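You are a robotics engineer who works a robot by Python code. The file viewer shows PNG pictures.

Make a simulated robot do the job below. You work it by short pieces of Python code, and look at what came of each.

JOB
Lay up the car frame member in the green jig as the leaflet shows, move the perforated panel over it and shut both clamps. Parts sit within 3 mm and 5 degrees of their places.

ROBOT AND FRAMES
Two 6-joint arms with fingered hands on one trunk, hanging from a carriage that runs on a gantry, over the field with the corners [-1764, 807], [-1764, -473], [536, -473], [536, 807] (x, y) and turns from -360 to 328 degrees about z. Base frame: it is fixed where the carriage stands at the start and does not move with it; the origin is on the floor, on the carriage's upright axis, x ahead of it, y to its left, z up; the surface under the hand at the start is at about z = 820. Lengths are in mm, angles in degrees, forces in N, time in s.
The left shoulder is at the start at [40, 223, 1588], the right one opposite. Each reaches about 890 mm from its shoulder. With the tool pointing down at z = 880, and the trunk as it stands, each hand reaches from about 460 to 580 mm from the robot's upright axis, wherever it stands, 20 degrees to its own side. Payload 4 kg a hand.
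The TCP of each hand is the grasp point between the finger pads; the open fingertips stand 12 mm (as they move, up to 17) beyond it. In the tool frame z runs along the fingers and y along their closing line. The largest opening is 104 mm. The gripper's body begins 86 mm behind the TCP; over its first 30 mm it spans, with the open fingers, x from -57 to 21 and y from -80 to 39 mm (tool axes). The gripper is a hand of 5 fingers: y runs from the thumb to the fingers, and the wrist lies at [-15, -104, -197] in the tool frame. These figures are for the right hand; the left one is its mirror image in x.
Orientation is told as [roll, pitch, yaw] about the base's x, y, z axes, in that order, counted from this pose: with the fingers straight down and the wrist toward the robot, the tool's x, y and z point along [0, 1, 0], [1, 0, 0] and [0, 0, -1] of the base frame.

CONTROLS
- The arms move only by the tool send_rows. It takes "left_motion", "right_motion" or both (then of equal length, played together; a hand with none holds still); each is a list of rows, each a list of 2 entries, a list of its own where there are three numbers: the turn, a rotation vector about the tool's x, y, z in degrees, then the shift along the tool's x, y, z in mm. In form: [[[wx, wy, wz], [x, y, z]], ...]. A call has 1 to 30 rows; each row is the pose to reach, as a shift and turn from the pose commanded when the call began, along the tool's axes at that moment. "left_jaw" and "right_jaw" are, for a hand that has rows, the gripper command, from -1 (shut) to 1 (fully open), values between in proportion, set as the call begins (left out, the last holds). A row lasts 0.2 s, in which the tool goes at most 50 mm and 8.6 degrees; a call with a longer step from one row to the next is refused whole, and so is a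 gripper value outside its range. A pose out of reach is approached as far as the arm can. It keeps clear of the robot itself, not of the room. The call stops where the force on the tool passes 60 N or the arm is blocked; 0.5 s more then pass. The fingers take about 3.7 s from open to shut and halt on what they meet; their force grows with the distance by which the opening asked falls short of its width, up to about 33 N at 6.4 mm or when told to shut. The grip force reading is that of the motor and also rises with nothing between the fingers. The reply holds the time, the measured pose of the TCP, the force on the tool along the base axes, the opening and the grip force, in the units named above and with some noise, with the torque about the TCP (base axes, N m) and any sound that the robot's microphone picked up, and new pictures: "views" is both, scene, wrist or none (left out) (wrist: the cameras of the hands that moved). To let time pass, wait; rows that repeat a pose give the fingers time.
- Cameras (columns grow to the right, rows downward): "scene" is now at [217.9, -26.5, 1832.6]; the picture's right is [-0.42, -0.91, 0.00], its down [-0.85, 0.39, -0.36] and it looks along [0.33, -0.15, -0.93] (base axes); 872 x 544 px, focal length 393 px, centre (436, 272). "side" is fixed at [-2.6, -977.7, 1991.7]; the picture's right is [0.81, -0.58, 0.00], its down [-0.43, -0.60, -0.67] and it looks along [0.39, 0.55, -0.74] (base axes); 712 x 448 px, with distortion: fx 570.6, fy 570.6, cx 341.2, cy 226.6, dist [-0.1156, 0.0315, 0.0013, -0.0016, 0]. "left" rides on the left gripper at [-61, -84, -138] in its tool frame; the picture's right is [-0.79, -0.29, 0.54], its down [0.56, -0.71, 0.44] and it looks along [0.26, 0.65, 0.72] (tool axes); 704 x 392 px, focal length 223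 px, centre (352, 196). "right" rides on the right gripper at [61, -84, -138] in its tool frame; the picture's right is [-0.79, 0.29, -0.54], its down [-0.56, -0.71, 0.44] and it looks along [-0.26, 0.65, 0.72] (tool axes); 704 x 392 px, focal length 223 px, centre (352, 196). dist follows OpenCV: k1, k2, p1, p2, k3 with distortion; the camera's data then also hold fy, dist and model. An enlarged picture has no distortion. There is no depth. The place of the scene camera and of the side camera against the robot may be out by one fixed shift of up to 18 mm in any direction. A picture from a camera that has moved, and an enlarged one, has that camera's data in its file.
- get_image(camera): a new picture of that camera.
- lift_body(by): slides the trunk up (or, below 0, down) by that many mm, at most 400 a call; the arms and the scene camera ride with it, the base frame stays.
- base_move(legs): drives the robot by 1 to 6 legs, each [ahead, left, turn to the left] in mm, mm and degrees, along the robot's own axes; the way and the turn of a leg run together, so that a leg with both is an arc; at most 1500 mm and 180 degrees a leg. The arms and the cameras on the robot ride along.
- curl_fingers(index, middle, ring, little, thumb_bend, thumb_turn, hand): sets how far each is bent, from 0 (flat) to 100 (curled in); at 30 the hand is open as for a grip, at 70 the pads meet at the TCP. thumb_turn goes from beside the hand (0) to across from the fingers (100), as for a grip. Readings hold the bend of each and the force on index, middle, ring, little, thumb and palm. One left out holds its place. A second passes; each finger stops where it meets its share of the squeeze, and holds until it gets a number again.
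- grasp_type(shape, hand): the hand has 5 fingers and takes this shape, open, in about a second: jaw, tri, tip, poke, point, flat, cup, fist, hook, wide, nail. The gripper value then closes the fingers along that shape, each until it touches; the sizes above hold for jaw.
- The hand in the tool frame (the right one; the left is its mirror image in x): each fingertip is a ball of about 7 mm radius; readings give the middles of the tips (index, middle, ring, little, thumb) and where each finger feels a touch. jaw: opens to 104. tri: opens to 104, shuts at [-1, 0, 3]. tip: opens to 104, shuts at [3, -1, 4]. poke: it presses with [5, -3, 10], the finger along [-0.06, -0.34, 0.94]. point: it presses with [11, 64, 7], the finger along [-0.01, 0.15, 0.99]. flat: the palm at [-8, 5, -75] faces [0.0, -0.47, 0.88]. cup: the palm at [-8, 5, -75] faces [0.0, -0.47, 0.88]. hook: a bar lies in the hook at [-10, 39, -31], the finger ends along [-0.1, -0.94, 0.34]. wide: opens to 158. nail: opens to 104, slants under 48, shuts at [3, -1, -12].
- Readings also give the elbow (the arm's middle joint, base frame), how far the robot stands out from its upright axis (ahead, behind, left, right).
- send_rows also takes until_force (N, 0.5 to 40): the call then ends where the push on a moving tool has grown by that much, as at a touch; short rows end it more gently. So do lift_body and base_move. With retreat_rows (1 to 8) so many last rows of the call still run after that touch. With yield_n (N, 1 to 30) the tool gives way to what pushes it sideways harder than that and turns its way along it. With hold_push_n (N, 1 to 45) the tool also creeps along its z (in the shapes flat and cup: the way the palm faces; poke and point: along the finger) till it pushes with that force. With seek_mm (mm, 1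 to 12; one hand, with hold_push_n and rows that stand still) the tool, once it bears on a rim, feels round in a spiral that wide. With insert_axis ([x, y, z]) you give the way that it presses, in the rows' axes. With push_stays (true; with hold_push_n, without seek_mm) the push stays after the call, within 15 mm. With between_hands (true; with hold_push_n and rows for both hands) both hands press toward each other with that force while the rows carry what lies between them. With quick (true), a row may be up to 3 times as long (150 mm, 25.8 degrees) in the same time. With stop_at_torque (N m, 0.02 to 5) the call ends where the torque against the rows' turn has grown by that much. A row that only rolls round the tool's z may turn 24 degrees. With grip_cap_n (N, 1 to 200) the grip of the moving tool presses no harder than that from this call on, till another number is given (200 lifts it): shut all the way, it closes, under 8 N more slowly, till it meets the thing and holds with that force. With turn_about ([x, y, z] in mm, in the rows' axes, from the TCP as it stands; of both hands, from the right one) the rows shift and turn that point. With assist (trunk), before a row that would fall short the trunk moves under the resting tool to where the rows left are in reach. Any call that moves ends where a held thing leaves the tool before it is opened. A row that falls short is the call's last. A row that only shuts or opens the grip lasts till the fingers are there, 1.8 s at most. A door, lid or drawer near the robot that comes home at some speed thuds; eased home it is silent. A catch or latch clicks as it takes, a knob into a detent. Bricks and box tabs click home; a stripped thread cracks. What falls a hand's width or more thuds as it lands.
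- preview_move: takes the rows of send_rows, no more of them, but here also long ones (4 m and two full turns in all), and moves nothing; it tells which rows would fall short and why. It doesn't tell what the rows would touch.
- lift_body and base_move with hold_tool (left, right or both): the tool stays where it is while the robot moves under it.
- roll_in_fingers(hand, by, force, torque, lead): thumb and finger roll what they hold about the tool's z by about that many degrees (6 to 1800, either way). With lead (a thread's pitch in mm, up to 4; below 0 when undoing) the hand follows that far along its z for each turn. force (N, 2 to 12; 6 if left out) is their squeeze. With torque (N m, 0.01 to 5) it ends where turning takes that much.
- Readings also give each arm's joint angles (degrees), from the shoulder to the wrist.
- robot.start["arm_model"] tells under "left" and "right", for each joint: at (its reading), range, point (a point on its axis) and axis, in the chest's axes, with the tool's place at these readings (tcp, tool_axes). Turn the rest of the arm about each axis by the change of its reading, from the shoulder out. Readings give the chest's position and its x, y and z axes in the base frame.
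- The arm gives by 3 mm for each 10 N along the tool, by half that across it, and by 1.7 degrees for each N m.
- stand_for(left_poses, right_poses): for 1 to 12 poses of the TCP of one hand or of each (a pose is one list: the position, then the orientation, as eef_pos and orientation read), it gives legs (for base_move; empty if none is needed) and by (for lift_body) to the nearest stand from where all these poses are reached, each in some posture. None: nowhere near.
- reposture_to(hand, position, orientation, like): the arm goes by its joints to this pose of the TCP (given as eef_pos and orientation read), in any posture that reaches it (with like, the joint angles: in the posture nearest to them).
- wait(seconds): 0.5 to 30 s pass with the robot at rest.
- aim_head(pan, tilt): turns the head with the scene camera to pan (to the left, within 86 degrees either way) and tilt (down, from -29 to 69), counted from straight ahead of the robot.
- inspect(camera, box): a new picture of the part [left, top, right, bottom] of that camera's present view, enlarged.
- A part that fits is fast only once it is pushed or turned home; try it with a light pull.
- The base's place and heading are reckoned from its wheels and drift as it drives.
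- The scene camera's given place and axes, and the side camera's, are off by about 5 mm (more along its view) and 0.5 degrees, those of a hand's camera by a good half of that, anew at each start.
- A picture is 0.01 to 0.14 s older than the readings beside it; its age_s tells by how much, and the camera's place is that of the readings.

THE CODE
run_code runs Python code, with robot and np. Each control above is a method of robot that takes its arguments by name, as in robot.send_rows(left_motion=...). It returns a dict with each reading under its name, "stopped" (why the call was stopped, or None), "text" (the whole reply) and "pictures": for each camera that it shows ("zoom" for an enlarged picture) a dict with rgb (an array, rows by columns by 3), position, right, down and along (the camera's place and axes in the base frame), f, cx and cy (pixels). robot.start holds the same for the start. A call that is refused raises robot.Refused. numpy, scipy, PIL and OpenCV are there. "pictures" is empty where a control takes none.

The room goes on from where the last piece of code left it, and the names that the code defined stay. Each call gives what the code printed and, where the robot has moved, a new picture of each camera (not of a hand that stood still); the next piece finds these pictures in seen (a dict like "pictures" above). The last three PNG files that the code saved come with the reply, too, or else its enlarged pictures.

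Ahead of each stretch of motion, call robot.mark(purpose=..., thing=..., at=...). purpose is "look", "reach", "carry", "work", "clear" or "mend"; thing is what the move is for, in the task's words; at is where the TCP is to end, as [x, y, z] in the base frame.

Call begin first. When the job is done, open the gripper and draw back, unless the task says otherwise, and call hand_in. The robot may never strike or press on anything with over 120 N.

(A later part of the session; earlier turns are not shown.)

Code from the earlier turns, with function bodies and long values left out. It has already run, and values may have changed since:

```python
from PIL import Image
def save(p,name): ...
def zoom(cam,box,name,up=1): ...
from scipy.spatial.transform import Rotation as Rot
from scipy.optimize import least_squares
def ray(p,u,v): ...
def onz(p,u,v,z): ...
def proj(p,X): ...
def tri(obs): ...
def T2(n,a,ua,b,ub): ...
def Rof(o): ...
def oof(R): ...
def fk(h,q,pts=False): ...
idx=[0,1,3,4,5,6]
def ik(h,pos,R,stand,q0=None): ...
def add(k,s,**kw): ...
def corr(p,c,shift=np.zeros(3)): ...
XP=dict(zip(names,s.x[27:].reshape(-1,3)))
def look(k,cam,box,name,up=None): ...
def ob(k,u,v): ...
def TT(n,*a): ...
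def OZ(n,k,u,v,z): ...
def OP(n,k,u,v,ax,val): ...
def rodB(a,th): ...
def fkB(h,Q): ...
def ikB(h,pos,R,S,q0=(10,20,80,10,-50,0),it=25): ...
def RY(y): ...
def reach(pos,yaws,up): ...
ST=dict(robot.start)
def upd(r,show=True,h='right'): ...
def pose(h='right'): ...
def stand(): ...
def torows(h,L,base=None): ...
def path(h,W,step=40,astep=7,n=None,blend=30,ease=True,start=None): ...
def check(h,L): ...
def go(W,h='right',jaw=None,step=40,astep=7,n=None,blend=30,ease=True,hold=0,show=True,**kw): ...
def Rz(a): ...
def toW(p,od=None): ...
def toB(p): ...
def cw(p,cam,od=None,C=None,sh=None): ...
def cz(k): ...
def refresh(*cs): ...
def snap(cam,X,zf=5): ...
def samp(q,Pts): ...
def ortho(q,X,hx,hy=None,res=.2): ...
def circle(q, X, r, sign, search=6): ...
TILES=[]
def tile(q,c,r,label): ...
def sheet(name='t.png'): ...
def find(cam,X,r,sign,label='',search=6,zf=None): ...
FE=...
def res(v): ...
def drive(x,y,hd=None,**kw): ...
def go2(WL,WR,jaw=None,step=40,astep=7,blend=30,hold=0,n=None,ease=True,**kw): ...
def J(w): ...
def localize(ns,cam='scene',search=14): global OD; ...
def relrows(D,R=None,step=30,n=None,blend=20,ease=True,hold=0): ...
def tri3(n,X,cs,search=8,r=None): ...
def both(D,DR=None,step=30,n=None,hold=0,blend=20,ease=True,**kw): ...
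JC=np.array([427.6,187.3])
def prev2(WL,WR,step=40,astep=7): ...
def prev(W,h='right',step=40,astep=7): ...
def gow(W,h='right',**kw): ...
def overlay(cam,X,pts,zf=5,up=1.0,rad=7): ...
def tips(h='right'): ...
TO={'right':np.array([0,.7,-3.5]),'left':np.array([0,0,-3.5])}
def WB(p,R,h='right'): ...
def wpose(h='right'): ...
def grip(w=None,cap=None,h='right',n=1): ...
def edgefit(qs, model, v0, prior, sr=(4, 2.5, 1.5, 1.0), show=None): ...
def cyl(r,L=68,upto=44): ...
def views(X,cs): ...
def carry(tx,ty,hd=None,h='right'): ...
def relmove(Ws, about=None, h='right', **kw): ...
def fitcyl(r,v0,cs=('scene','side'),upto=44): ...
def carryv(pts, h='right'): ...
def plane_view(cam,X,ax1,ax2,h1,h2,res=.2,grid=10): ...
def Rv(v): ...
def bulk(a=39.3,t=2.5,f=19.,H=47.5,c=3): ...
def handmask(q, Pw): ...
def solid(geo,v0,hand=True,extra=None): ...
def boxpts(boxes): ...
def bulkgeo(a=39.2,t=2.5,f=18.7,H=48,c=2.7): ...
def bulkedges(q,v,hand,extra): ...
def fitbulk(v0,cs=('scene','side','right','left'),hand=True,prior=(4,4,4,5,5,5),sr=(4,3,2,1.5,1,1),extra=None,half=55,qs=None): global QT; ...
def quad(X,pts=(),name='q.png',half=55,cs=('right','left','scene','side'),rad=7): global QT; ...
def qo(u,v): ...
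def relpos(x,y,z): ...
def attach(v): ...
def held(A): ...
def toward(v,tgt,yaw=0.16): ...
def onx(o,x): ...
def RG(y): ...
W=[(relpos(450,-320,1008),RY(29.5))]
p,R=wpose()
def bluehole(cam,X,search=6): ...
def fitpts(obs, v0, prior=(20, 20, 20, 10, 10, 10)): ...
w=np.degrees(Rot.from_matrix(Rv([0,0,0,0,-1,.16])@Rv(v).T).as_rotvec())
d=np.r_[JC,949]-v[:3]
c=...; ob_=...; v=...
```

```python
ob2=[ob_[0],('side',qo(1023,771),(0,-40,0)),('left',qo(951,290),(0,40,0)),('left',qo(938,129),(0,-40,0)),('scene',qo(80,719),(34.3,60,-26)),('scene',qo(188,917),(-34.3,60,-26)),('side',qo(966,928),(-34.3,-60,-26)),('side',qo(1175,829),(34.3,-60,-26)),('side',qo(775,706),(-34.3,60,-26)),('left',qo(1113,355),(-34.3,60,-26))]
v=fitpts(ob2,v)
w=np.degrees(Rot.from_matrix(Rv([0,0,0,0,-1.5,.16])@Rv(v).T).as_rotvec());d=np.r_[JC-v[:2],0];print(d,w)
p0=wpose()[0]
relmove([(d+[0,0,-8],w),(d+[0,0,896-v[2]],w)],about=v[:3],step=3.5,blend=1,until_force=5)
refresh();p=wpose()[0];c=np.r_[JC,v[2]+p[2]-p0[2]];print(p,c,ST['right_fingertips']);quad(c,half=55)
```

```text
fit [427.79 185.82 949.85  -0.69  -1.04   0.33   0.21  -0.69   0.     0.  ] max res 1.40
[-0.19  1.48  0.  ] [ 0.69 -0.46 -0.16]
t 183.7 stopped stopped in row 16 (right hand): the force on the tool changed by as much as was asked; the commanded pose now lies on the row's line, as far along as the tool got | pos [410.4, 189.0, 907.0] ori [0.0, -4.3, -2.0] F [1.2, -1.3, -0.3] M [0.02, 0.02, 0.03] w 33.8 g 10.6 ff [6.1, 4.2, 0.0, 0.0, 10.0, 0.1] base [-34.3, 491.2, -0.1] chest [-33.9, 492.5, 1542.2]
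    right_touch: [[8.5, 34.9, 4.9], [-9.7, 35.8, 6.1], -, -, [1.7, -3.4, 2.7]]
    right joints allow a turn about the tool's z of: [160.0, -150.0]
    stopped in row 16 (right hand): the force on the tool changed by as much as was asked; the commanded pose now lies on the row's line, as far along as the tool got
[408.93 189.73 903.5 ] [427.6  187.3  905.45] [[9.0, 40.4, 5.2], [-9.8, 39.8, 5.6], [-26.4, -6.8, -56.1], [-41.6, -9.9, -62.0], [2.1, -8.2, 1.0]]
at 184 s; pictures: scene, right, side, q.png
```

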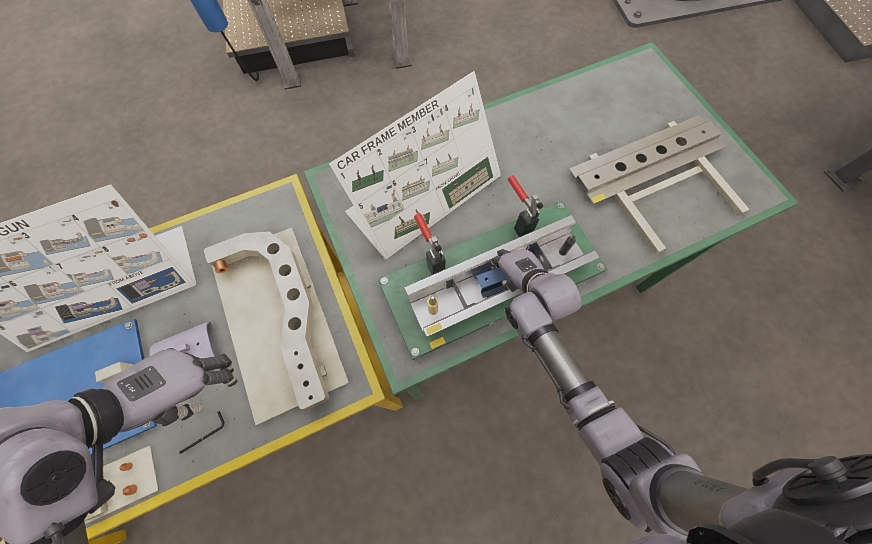

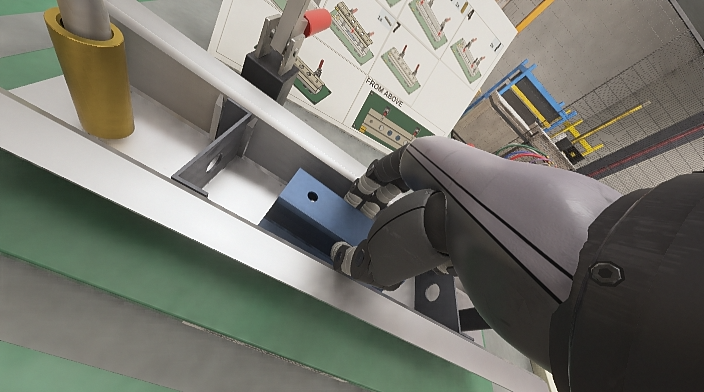

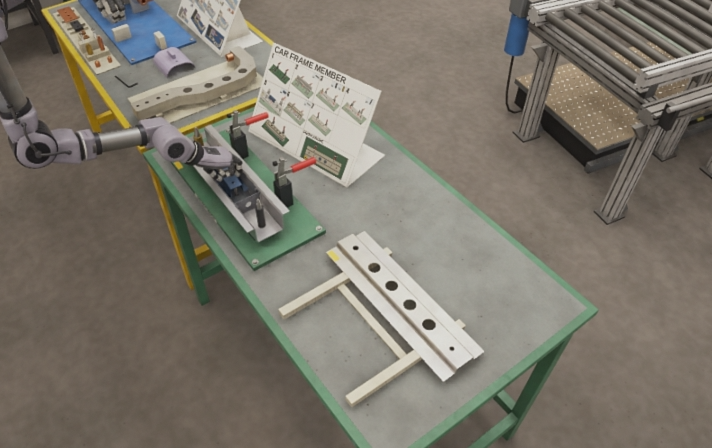

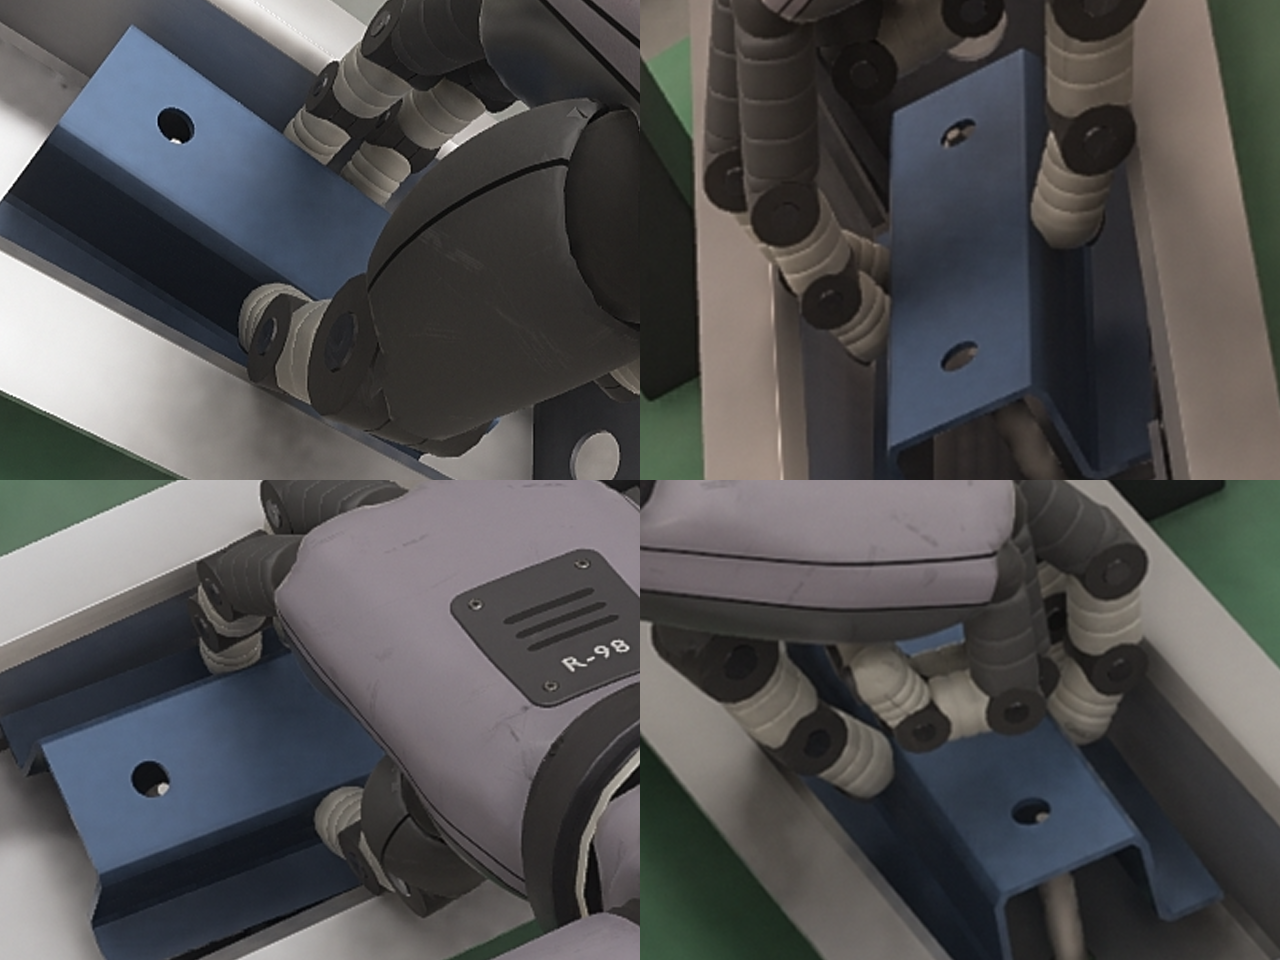

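```python
ob2=[('scene',qo(151,779),(0,40,0)),('side',qo(1031,811),(0,-40,0)),('left',qo(960,356),(0,40,0)),('left',qo(958,133),(0,-40,0)),('side',qo(1224,894),(34.3,-60,-26))]
v=fitpts(ob2,np.r_[c,0,-1.5,0],prior=(5,5,2,3,3,5))
for y,n in((40,'pinM1'),(-40,'pinM2')): print(n,Rv(v)@[0,y,0]+v[:3]-XP[n])
print(onz(*qo(163,788),905.06)-XP['pinM1'],onz(*qo(1041,816),905.06)-XP['pinM2'])
```

```text
fit [428.37 189.28 906.18   0.6    0.78  -2.96   0.93  -0.47   0.     0.  ] max res 0.61
pinM1 [2.95 1.96 1.51]
pinM2 [-1.4   2.11  0.72]
[0.16 0.08 0.  ] [-0.13  0.8  -0.01]
at 184 s; pictures: none, as the robot has not moved
```

```python
relmove([((-.6,-1.8,0),(0,0,2.8)),((-.6,-1.8,-2.2),(0,0,2.8))],about=v[:3],n=3,step=2,blend=.1,until_force=8)
refresh();p=wpose()[0];print(p,ST['right_fingertips']);quad(c,half=55)
```

```text
t 184.8 stopped None | pos [409.2, 185.9, 906.5] ori [-0.1, -4.4, 0.9] F [2.5, -0.1, 1.7] M [-0.02, 0.15, 0.01] w 33.8 g 13.2 ff [6.1, 5.2, 0.0, 0.0, 15.6, 0.0] base [-34.3, 491.2, -0.1] chest [-33.7, 492.5, 1542.4]
    right_touch: [[8.3, 35.3, 4.9], [-9.9, 35.1, 5.7], -, -, [1.1, -3.0, 1.0]]
    right joints allow a turn about the tool's z of: [170.0, -140.0]
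[407.73 186.63 903.  ] [[9.0, 40.4, 5.2], [-9.8, 39.8, 5.6], [-26.4, -6.8, -56.1], [-41.6, -9.9, -62.0], [1.4, -8.3, 1.0]]
at 185 s; pictures: scene, right, side, q.png
```

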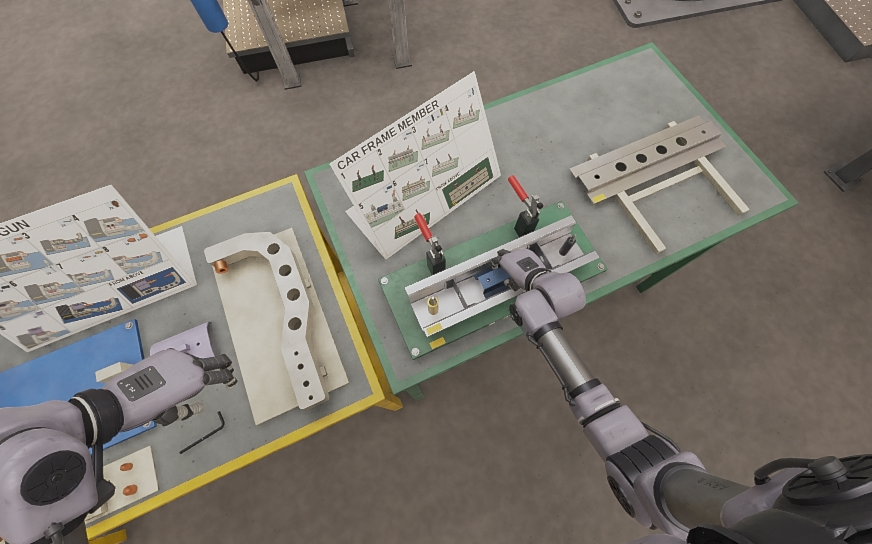

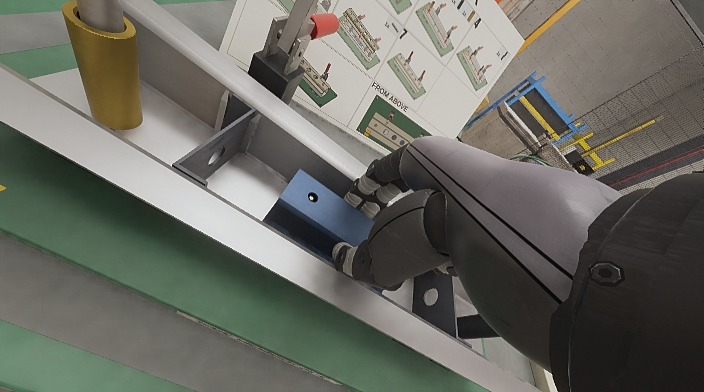

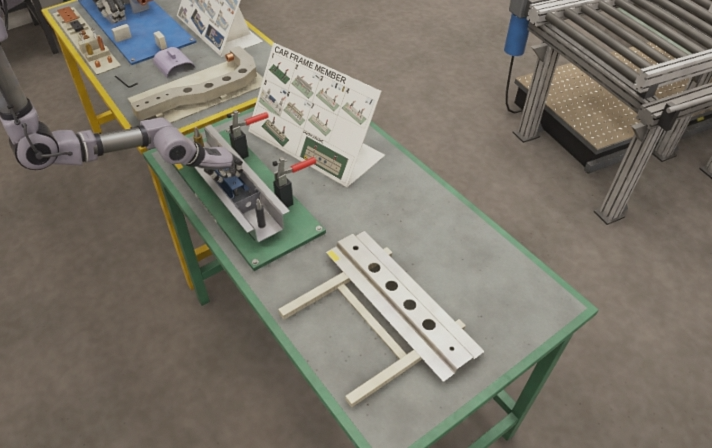

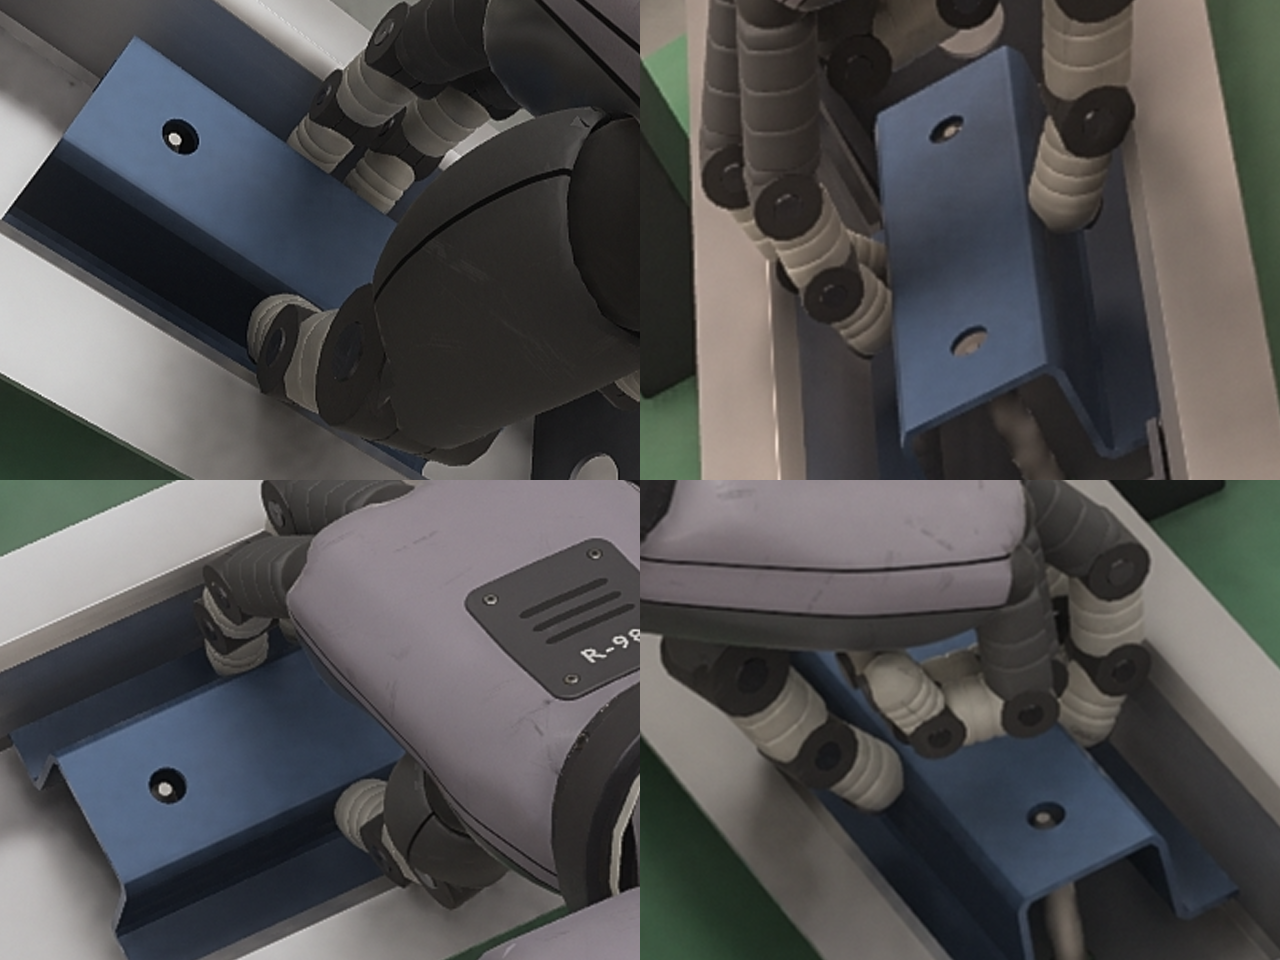

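```python
robot.mark(purpose='clear',thing='blue bracket',at=[412,187,1000])
upd(robot.curl_fingers(index=41,middle=42,thumb_bend=66,hand='right'));print(ST['right_fingertips'],ST['right_bend'])
refresh();quad(np.r_[JC,890],half=60)
```

```text
t 185.8 stopped None | pos [411.6, 186.0, 908.7] ori [-0.1, -4.6, 0.8] F [2.8, 1.4, 5.3] M [-0.05, 0.07, -0.07] w 40.0 g 6.5 ff [0.0, 4.6, 0.1, 0.0, 7.5, 0.1] base [-34.3, 491.2, -0.1] chest [-34.3, 492.1, 1543.1]
    right_touch: [-, [-9.7, 54.9, 0.3], -, -, [1.2, -28.9, -10.9]]
[[10.6, 44.0, 4.7], [-10.5, 42.6, 5.1], [-26.4, -6.8, -56.1], [-41.6, -9.9, -62.0], [1.4, -9.9, 1.6]] [41.0, 42.0, 95.0, 96.0, 63.0, 100.0]
at 186 s; pictures: scene, right, side, q.png
```

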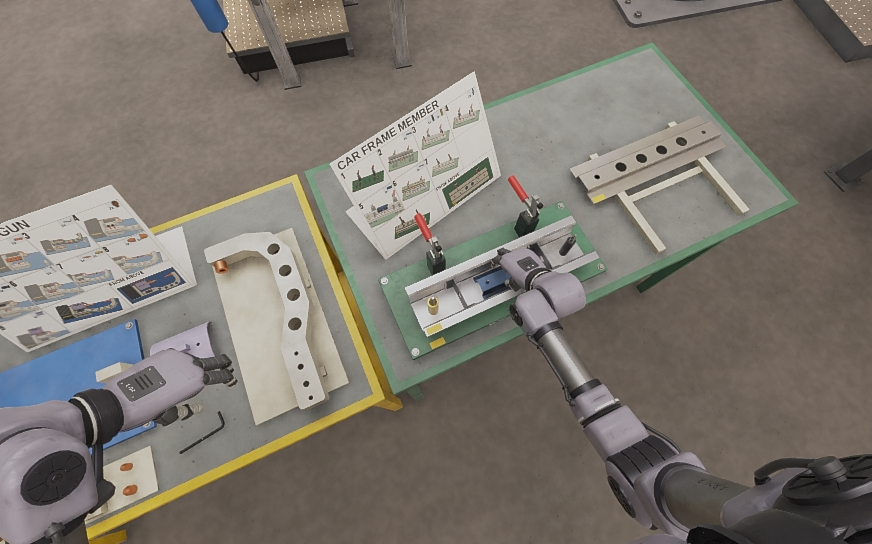

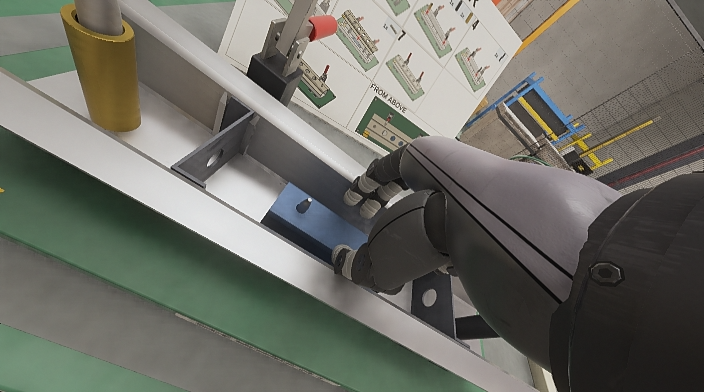

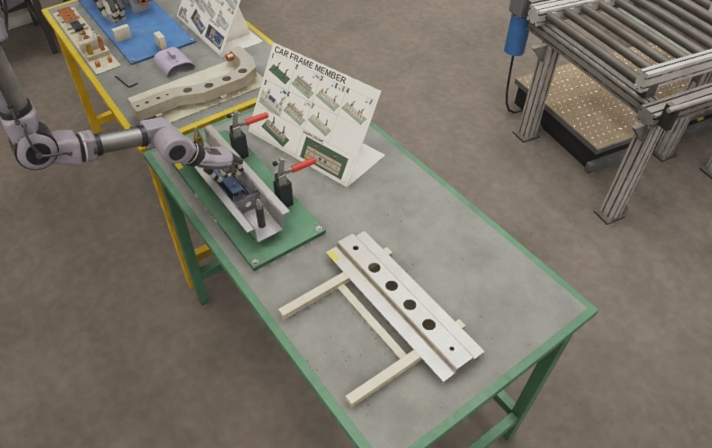

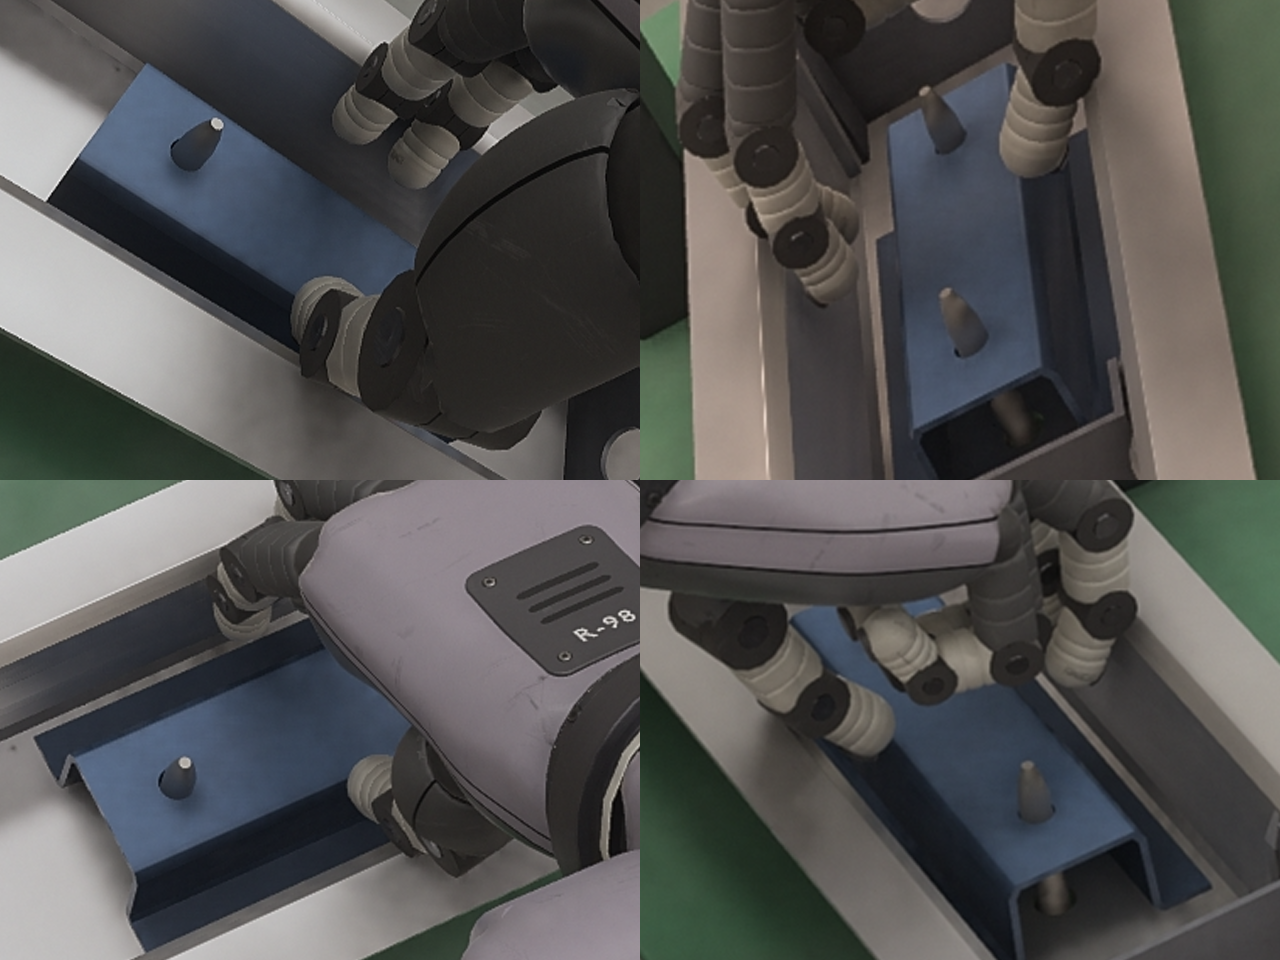

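```python
import inspect as _i
print(wpose('right'),wpose('left'),stand())
```

```text
(array([410.13, 186.73, 905.2 ]), array([[-0.01,  1.  ,  0.08],
       [ 1.  ,  0.01, -0.  ],
       [-0.  ,  0.08, -1.  ]])) (array([ 363.46,  763.73, 1178.4 ]), array([[ 0.93,  0.38,  0.01],
       [ 0.38, -0.93,  0.  ],
       [ 0.01,  0.  , -1.  ]])) [ -34.3  491.2   -0.1 1543.1]
at 186 s; pictures: none, as the robot has not moved
```

```python
p,R=wpose('right')
robot.mark(purpose='clear',thing='blue bracket',at=[float(v) for v in toB([408,187,1030])])
W=[(p+[-1,0,50],R),(np.array([408,187,1030.]),RY(0))]
prev(W)
r=gow(W,step=25)
```

```text
every row is in reach
t 186.7 stopped stopped in row 3 (right hand): the held thing left the tool; the commanded pose is now the measured one | pos [409.7, 184.7, 951.4] ori [0.0, -3.9, 0.8] F [-0.5, -0.4, 0.2] M [-0.04, -0.01, 0.01] w 39.2 g 0.0 ff [0.1, 0.0, 0.0, 0.0, 0.1, 0.0] base [-34.3, 491.2, -0.1] chest [-34.8, 492.1, 1543.0]
    right joints allow a turn about the tool's z of: [170.0, -170.0]
    stopped in row 3 (right hand): the held thing left the tool; the commanded pose is now the measured one
at 187 s; pictures: scene, right, side
```

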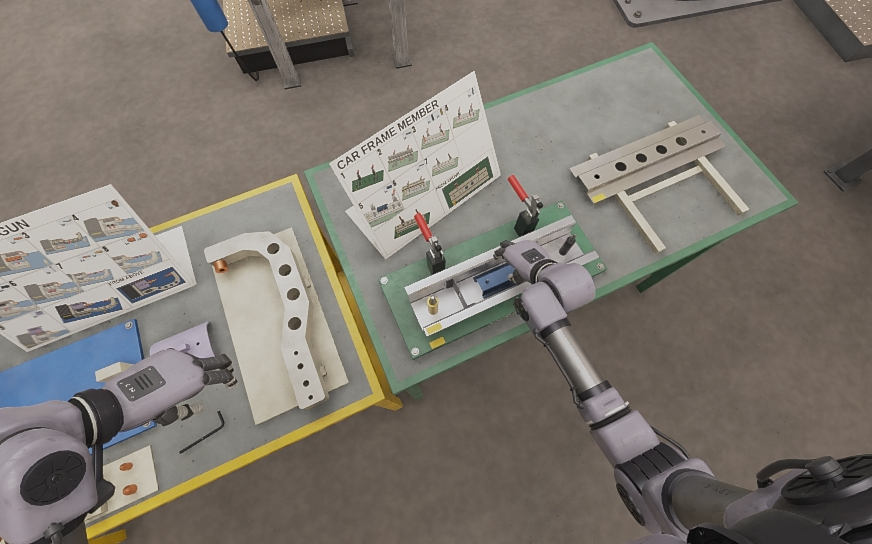

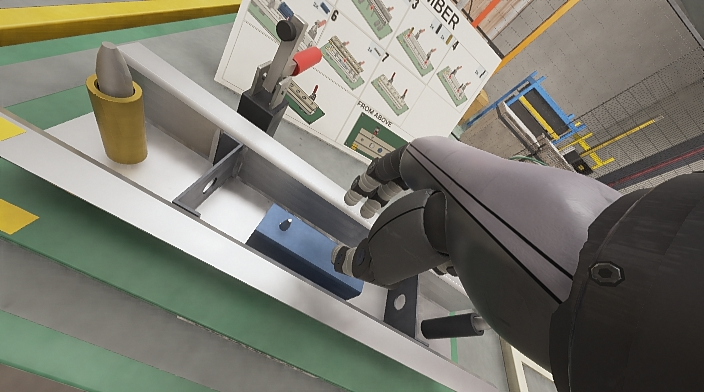

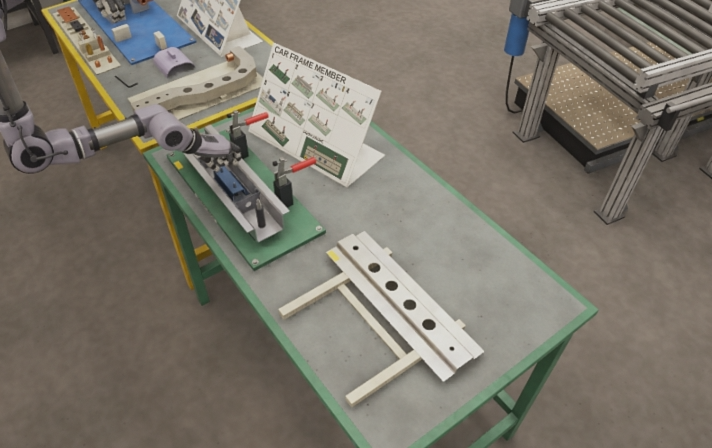

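```python
refresh()
a=snap('scene',[427,187,890],3.2);save(a,'a.png')
b=snap('side',[427,187,890],3.5);save(b,'b.png')
c=snap('side',[589,-392,850],3);save(c,'c.png')
print({k:np.round(v,1).tolist() for k,v in XP.items()}, FE)
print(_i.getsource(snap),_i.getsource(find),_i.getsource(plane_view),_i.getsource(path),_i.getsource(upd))
print(ST.keys())
```

```text
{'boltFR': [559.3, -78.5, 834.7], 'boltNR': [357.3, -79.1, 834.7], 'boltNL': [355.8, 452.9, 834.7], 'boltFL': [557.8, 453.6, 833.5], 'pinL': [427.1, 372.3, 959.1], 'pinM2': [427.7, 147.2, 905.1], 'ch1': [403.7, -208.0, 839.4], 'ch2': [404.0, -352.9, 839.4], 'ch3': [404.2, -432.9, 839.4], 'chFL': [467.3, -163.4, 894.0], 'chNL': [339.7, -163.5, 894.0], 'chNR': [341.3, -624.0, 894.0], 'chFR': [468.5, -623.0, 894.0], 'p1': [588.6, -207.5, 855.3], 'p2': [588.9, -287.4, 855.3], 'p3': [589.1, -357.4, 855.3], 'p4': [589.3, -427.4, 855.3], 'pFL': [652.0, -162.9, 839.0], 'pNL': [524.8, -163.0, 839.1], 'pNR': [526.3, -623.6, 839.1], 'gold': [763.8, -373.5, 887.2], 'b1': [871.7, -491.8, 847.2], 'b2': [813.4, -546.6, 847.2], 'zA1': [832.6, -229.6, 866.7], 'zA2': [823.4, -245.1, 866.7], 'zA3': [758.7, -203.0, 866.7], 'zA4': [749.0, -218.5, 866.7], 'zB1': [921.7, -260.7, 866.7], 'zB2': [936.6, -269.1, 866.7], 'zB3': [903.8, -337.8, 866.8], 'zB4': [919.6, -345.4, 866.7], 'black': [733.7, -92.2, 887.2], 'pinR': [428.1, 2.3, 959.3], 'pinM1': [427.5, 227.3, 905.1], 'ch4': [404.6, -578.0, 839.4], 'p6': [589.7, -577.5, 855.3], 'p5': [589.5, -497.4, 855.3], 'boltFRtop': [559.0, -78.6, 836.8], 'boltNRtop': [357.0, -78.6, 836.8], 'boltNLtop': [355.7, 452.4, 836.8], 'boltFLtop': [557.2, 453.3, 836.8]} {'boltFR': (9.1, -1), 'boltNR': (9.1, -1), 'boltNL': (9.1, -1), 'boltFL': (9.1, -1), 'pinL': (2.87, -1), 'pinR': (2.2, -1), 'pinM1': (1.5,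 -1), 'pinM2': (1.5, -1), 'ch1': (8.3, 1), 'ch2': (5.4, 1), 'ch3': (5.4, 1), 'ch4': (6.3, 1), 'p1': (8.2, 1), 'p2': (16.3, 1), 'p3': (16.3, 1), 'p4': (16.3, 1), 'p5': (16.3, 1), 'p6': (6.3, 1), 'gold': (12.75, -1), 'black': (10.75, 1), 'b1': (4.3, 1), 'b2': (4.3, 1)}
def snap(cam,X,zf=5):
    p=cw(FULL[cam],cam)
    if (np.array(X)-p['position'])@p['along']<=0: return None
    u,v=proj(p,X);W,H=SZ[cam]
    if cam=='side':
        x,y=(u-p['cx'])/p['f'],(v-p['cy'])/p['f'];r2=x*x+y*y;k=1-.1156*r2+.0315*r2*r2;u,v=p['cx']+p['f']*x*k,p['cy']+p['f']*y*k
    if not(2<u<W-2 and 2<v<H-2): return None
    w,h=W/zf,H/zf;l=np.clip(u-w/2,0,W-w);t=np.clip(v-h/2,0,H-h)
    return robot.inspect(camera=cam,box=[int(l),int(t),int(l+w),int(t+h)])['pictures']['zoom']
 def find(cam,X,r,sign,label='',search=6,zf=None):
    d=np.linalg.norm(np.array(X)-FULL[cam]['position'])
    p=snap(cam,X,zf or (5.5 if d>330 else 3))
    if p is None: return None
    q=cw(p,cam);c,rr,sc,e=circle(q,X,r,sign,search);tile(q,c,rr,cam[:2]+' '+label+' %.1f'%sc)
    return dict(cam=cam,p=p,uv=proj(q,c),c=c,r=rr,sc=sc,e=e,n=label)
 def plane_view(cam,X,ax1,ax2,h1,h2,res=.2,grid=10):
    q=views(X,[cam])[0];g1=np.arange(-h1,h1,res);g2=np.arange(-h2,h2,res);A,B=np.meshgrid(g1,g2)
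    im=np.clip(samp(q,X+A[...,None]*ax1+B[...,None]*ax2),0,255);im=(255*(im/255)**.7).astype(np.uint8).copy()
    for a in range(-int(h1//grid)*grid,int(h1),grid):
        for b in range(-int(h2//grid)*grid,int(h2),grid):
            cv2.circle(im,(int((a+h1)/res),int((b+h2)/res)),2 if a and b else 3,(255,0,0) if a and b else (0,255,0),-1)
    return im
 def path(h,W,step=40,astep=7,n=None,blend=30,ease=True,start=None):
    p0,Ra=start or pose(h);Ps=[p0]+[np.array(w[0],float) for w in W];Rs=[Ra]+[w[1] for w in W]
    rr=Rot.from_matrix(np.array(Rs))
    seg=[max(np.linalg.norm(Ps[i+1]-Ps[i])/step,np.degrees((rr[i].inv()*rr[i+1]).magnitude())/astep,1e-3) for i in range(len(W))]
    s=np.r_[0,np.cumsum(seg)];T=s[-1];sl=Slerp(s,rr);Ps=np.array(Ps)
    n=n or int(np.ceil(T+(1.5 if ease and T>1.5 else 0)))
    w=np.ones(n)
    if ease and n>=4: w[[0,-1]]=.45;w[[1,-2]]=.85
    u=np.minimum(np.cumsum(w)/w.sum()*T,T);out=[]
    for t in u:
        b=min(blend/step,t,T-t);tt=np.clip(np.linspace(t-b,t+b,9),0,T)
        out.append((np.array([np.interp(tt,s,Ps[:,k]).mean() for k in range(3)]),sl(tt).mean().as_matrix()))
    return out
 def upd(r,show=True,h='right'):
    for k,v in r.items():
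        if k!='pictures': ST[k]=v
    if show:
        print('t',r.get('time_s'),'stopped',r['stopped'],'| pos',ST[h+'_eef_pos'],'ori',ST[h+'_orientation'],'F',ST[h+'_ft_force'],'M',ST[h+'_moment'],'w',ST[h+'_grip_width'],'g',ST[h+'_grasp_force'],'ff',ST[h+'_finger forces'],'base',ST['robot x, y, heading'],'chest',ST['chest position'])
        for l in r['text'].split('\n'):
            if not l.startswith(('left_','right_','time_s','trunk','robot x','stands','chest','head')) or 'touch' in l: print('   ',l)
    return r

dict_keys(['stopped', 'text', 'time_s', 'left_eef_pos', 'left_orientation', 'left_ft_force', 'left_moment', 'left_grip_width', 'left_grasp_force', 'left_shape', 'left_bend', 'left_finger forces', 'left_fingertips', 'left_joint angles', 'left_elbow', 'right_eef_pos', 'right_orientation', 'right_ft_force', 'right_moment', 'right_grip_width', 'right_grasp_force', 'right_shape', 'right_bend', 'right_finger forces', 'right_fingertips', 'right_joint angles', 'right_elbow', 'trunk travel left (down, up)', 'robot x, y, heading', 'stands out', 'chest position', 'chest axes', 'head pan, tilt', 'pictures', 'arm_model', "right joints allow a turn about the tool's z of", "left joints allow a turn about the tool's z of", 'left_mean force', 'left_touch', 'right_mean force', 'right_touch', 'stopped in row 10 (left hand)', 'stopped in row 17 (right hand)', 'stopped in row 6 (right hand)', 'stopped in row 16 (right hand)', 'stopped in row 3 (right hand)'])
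at 187 s; pictures: a.png, b.png, c.png
```

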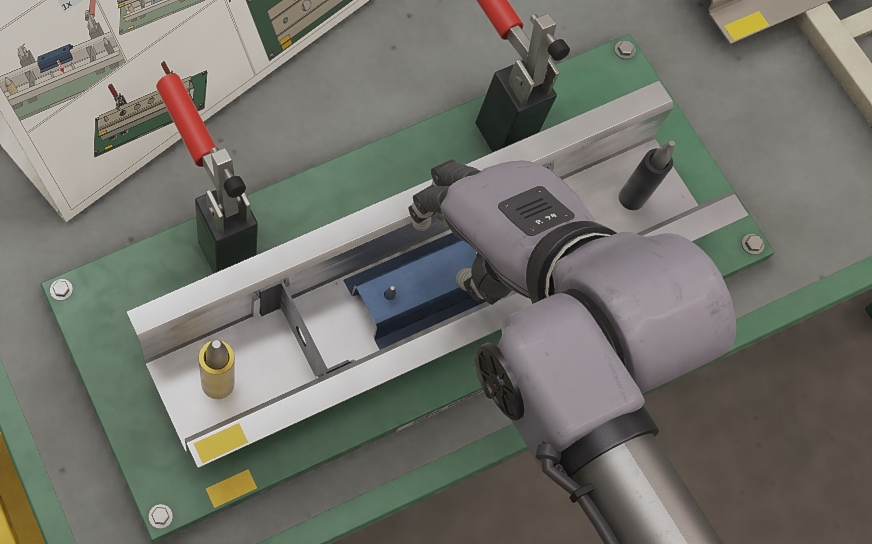

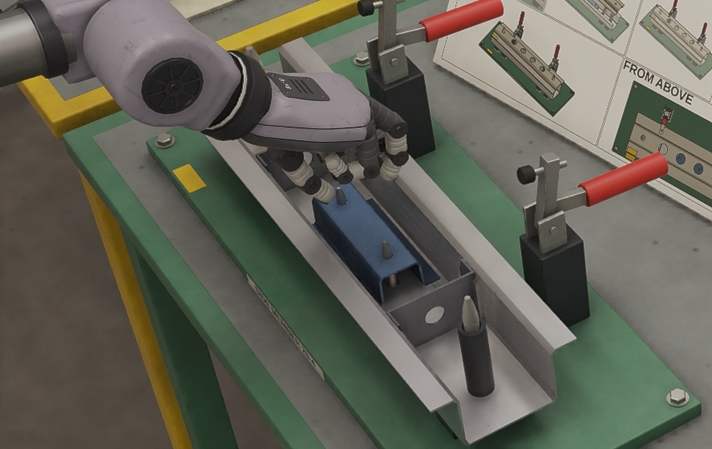

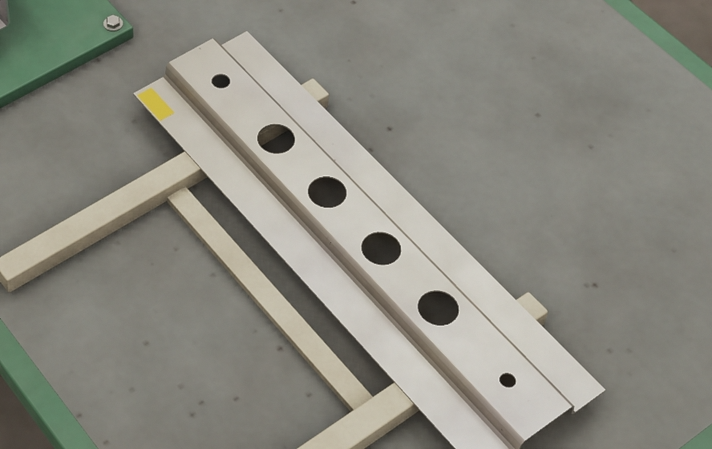

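```python
localize('boltFR boltNR boltNL boltFL pinL pinR pinM1 p1 p2 p3 p4 p6')
quad([427.5,227.3,887],[[427.5,227.3,887],[427.7,147.2,887],[427.5,227.3,905],[427.7,147.2,905]],'q.png',half=60,rad=3)
for cz in (1543,1500,1588):
  for rx in (430,450,470,490,510):
    o=[]
    for z in (850,926,1030):
        Q,m=ikB('right',[rx,-208,z],RY(0),(0,0,0,cz),q0=np.array(ST['right_joint angles'])[idx],it=40);o.append((Q[0].round(0).tolist(),m[0].round(0)))
    print(cz,rx,o)
print(ST['right_joint angles'],ST['left_joint angles'],ST['right_fingertips'],ST['left_fingertips'],ST['left_bend'])
```

```text
OD [-1.44 -0.07 -0.  ] {'boltNR': [-0.1, 0.0], 'boltNL': [-0.2, 0.1], 'boltFL': [0.3, -0.1], 'pinL': [-0.1, 0.0], 'pinR': [0.0, -0.1], 'pinM1': [-0.0, -0.1], 'p1': [0.1, 0.1], 'p2': [0.0, 0.1], 'p3': [0.0, -0.0], 'p4': [-0.0, -0.1], 'p6': [0.0, -0.1]}
1543 430 [([-3.0, -7.0, 68.0, -12.0, -28.0, 6.0], np.float64(16.0)), ([-8.0, -9.0, 88.0, -10.0, -44.0, 0.0], np.float64(14.0)), ([-8.0, -13.0, 109.0, -10.0, -63.0, -5.0], np.float64(10.0))]
1543 450 [([1.0, -7.0, 64.0, -12.0, -28.0, 7.0], np.float64(16.0)), ([-4.0, -9.0, 85.0, -10.0, -44.0, 1.0], np.float64(14.0)), ([-5.0, -12.0, 106.0, -10.0, -63.0, -4.0], np.float64(11.0))]
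1543 470 [([4.0, -7.0, 60.0, -13.0, -27.0, 7.0], np.float64(16.0)), ([-1.0, -9.0, 81.0, -10.0, -44.0, 2.0], np.float64(14.0)), ([-2.0, -12.0, 102.0, -10.0, -63.0, -3.0], np.float64(11.0))]
1543 490 [([8.0, -6.0, 55.0, -13.0, -26.0, 9.0], np.float64(17.0)), ([2.0, -8.0, 78.0, -10.0, -43.0, 3.0], np.float64(15.0)), ([1.0, -11.0, 99.0, -10.0, -63.0, -2.0], np.float64(12.0))]
1543 510 [([12.0, -6.0, 49.0, -14.0, -25.0, 10.0], np.float64(17.0)), ([6.0, -8.0, 73.0, -10.0, -43.0, 3.0], np.float64(15.0)), ([4.0, -10.0, 95.0, -10.0, -62.0, -1.0], np.float64(13.0))]
1500 430 [([-6.0, -8.0, 80.0, -10.0, -37.0, 2.0], np.float64(15.0)), ([-9.0, -11.0, 97.0, -10.0, -52.0, -2.0], np.float64(12.0)), ([-7.0, -15.0, 115.0, -11.0, -71.0, -7.0], np.float64(8.0))]
1500 450 [([-3.0, -8.0, 77.0, -10.0, -37.0, 3.0], np.float64(15.0)), ([-5.0, -10.0, 94.0, -10.0, -52.0, -1.0], np.float64(13.0)), ([-4.0, -14.0, 112.0, -11.0, -71.0, -6.0], np.float64(9.0))]
1500 470 [([1.0, -8.0, 73.0, -10.0, -37.0, 4.0], np.float64(15.0)), ([-2.0, -10.0, 91.0, -10.0, -52.0, -0.0], np.float64(13.0)), ([-1.0, -13.0, 109.0, -11.0, -71.0, -4.0], np.float64(10.0))]
1500 490 [([4.0, -7.0, 69.0, -11.0, -36.0, 4.0], np.float64(16.0)), ([1.0, -9.0, 87.0, -10.0, -51.0, 1.0], np.float64(14.0)), ([3.0, -12.0, 105.0, -11.0, -70.0, -3.0], np.float64(11.0))]
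1500 510 [([8.0, -7.0, 64.0, -11.0, -35.0, 5.0], np.float64(16.0)), ([5.0, -9.0, 83.0, -10.0, -51.0, 1.0], np.float64(14.0)), ([6.0, -12.0, 101.0, -10.0, -70.0, -2.0], np.float64(11.0))]
1588 430 [([3.0, -6.0, 50.0, -18.0, -16.0, 14.0], np.float64(11.0)), ([-5.0, -8.0, 77.0, -11.0, -35.0, 3.0], np.float64(15.0)), ([-9.0, -11.0, 101.0, -10.0, -55.0, -3.0], np.float64(12.0))]
1588 450 [([7.0, -6.0, 45.0, -20.0, -15.0, 16.0], np.float64(10.0)), ([-2.0, -8.0, 73.0, -11.0, -35.0, 4.0], np.float64(15.0)), ([-6.0, -11.0, 97.0, -10.0, -55.0, -2.0], np.float64(12.0))]
1588 470 [([11.0, -6.0, 39.0, -22.0, -13.0, 19.0], np.float64(8.0)), ([1.0, -7.0, 70.0, -11.0, -34.0, 5.0], np.float64(16.0)), ([-2.0, -10.0, 94.0, -10.0, -55.0, -1.0], np.float64(13.0))]
1588 490 [([16.0, -5.0, 29.0, -30.0, -10.0, 27.0], np.float64(5.0)), ([5.0, -7.0, 65.0, -11.0, -34.0, 5.0], np.float64(16.0)), ([1.0, -10.0, 90.0, -10.0, -54.0, -0.0], np.float64(13.0))]
1588 510 [([22.0, -2.0, 16.0, -63.0, -3.0, 63.0], np.float64(-4.0)), ([9.0, -7.0, 61.0, -11.0, -33.0, 6.0], np.float64(16.0)), ([4.0, -9.0, 87.0, -10.0, -54.0, 1.0], np.float64(14.0))]
[-8.4, 6.0, 0.0, 93.1, 6.6, -43.8, -0.8] [0.9, 35.6, 0.0, 127.5, 66.9, -91.5, -36.6] [[9.1, 42.7, 4.2], [-10.5, 42.6, 5.1], [-26.4, -6.8, -56.1], [-41.6, -9.9, -62.0], [1.1, -10.5, 2.9]] [[-8.2, 25.4, 4.2], [8.9, 24.8, 3.9], [25.9, -6.3, -54.6], [41.8, -9.4, -62.0], [0.3, -27.0, 3.6]] [56.0, 56.0, 95.0, 96.0, 54.0, 100.0]
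at 187 s; pictures: q.png
```

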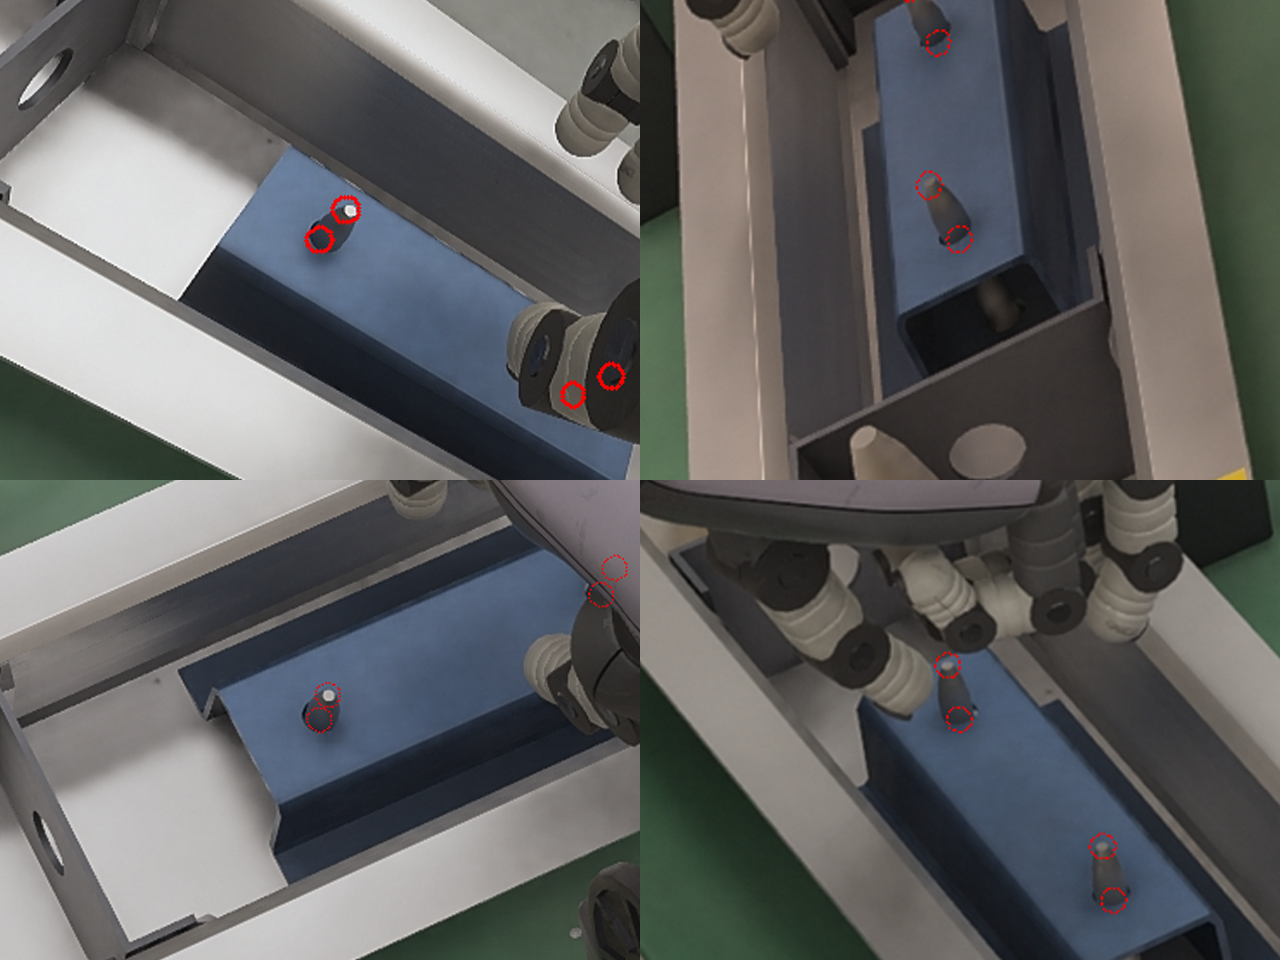

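```python
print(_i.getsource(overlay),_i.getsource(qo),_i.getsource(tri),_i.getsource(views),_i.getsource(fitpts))
quad([427.5,232,880],[],'q.png',half=36,rad=3)
```

```text
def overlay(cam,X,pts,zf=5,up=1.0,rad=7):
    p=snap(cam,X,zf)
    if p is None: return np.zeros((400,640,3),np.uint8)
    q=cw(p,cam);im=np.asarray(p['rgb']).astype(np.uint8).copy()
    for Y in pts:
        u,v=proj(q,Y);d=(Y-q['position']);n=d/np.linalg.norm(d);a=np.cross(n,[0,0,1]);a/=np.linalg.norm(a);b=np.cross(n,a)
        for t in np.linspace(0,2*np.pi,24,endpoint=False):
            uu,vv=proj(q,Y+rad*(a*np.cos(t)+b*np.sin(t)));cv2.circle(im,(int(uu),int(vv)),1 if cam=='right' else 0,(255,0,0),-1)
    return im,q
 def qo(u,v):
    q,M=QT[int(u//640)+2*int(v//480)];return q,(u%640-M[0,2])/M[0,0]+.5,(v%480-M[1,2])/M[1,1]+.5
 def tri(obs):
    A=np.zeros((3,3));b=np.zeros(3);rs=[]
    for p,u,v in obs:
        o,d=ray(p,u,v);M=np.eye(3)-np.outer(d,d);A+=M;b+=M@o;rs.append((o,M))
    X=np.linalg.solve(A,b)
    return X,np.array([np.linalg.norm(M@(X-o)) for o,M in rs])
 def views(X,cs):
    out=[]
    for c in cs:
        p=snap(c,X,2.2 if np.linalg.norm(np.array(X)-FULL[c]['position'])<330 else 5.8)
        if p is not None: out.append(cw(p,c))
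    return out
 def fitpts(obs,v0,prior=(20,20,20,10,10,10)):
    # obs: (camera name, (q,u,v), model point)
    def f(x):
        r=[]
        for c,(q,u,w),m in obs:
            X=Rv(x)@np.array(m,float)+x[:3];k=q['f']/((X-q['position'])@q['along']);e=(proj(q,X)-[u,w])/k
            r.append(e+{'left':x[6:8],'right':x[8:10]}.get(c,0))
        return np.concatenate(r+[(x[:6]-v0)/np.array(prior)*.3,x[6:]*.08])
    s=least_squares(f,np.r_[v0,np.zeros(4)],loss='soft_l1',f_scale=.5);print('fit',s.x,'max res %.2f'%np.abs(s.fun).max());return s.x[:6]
at 187 s; pictures: q.png
```

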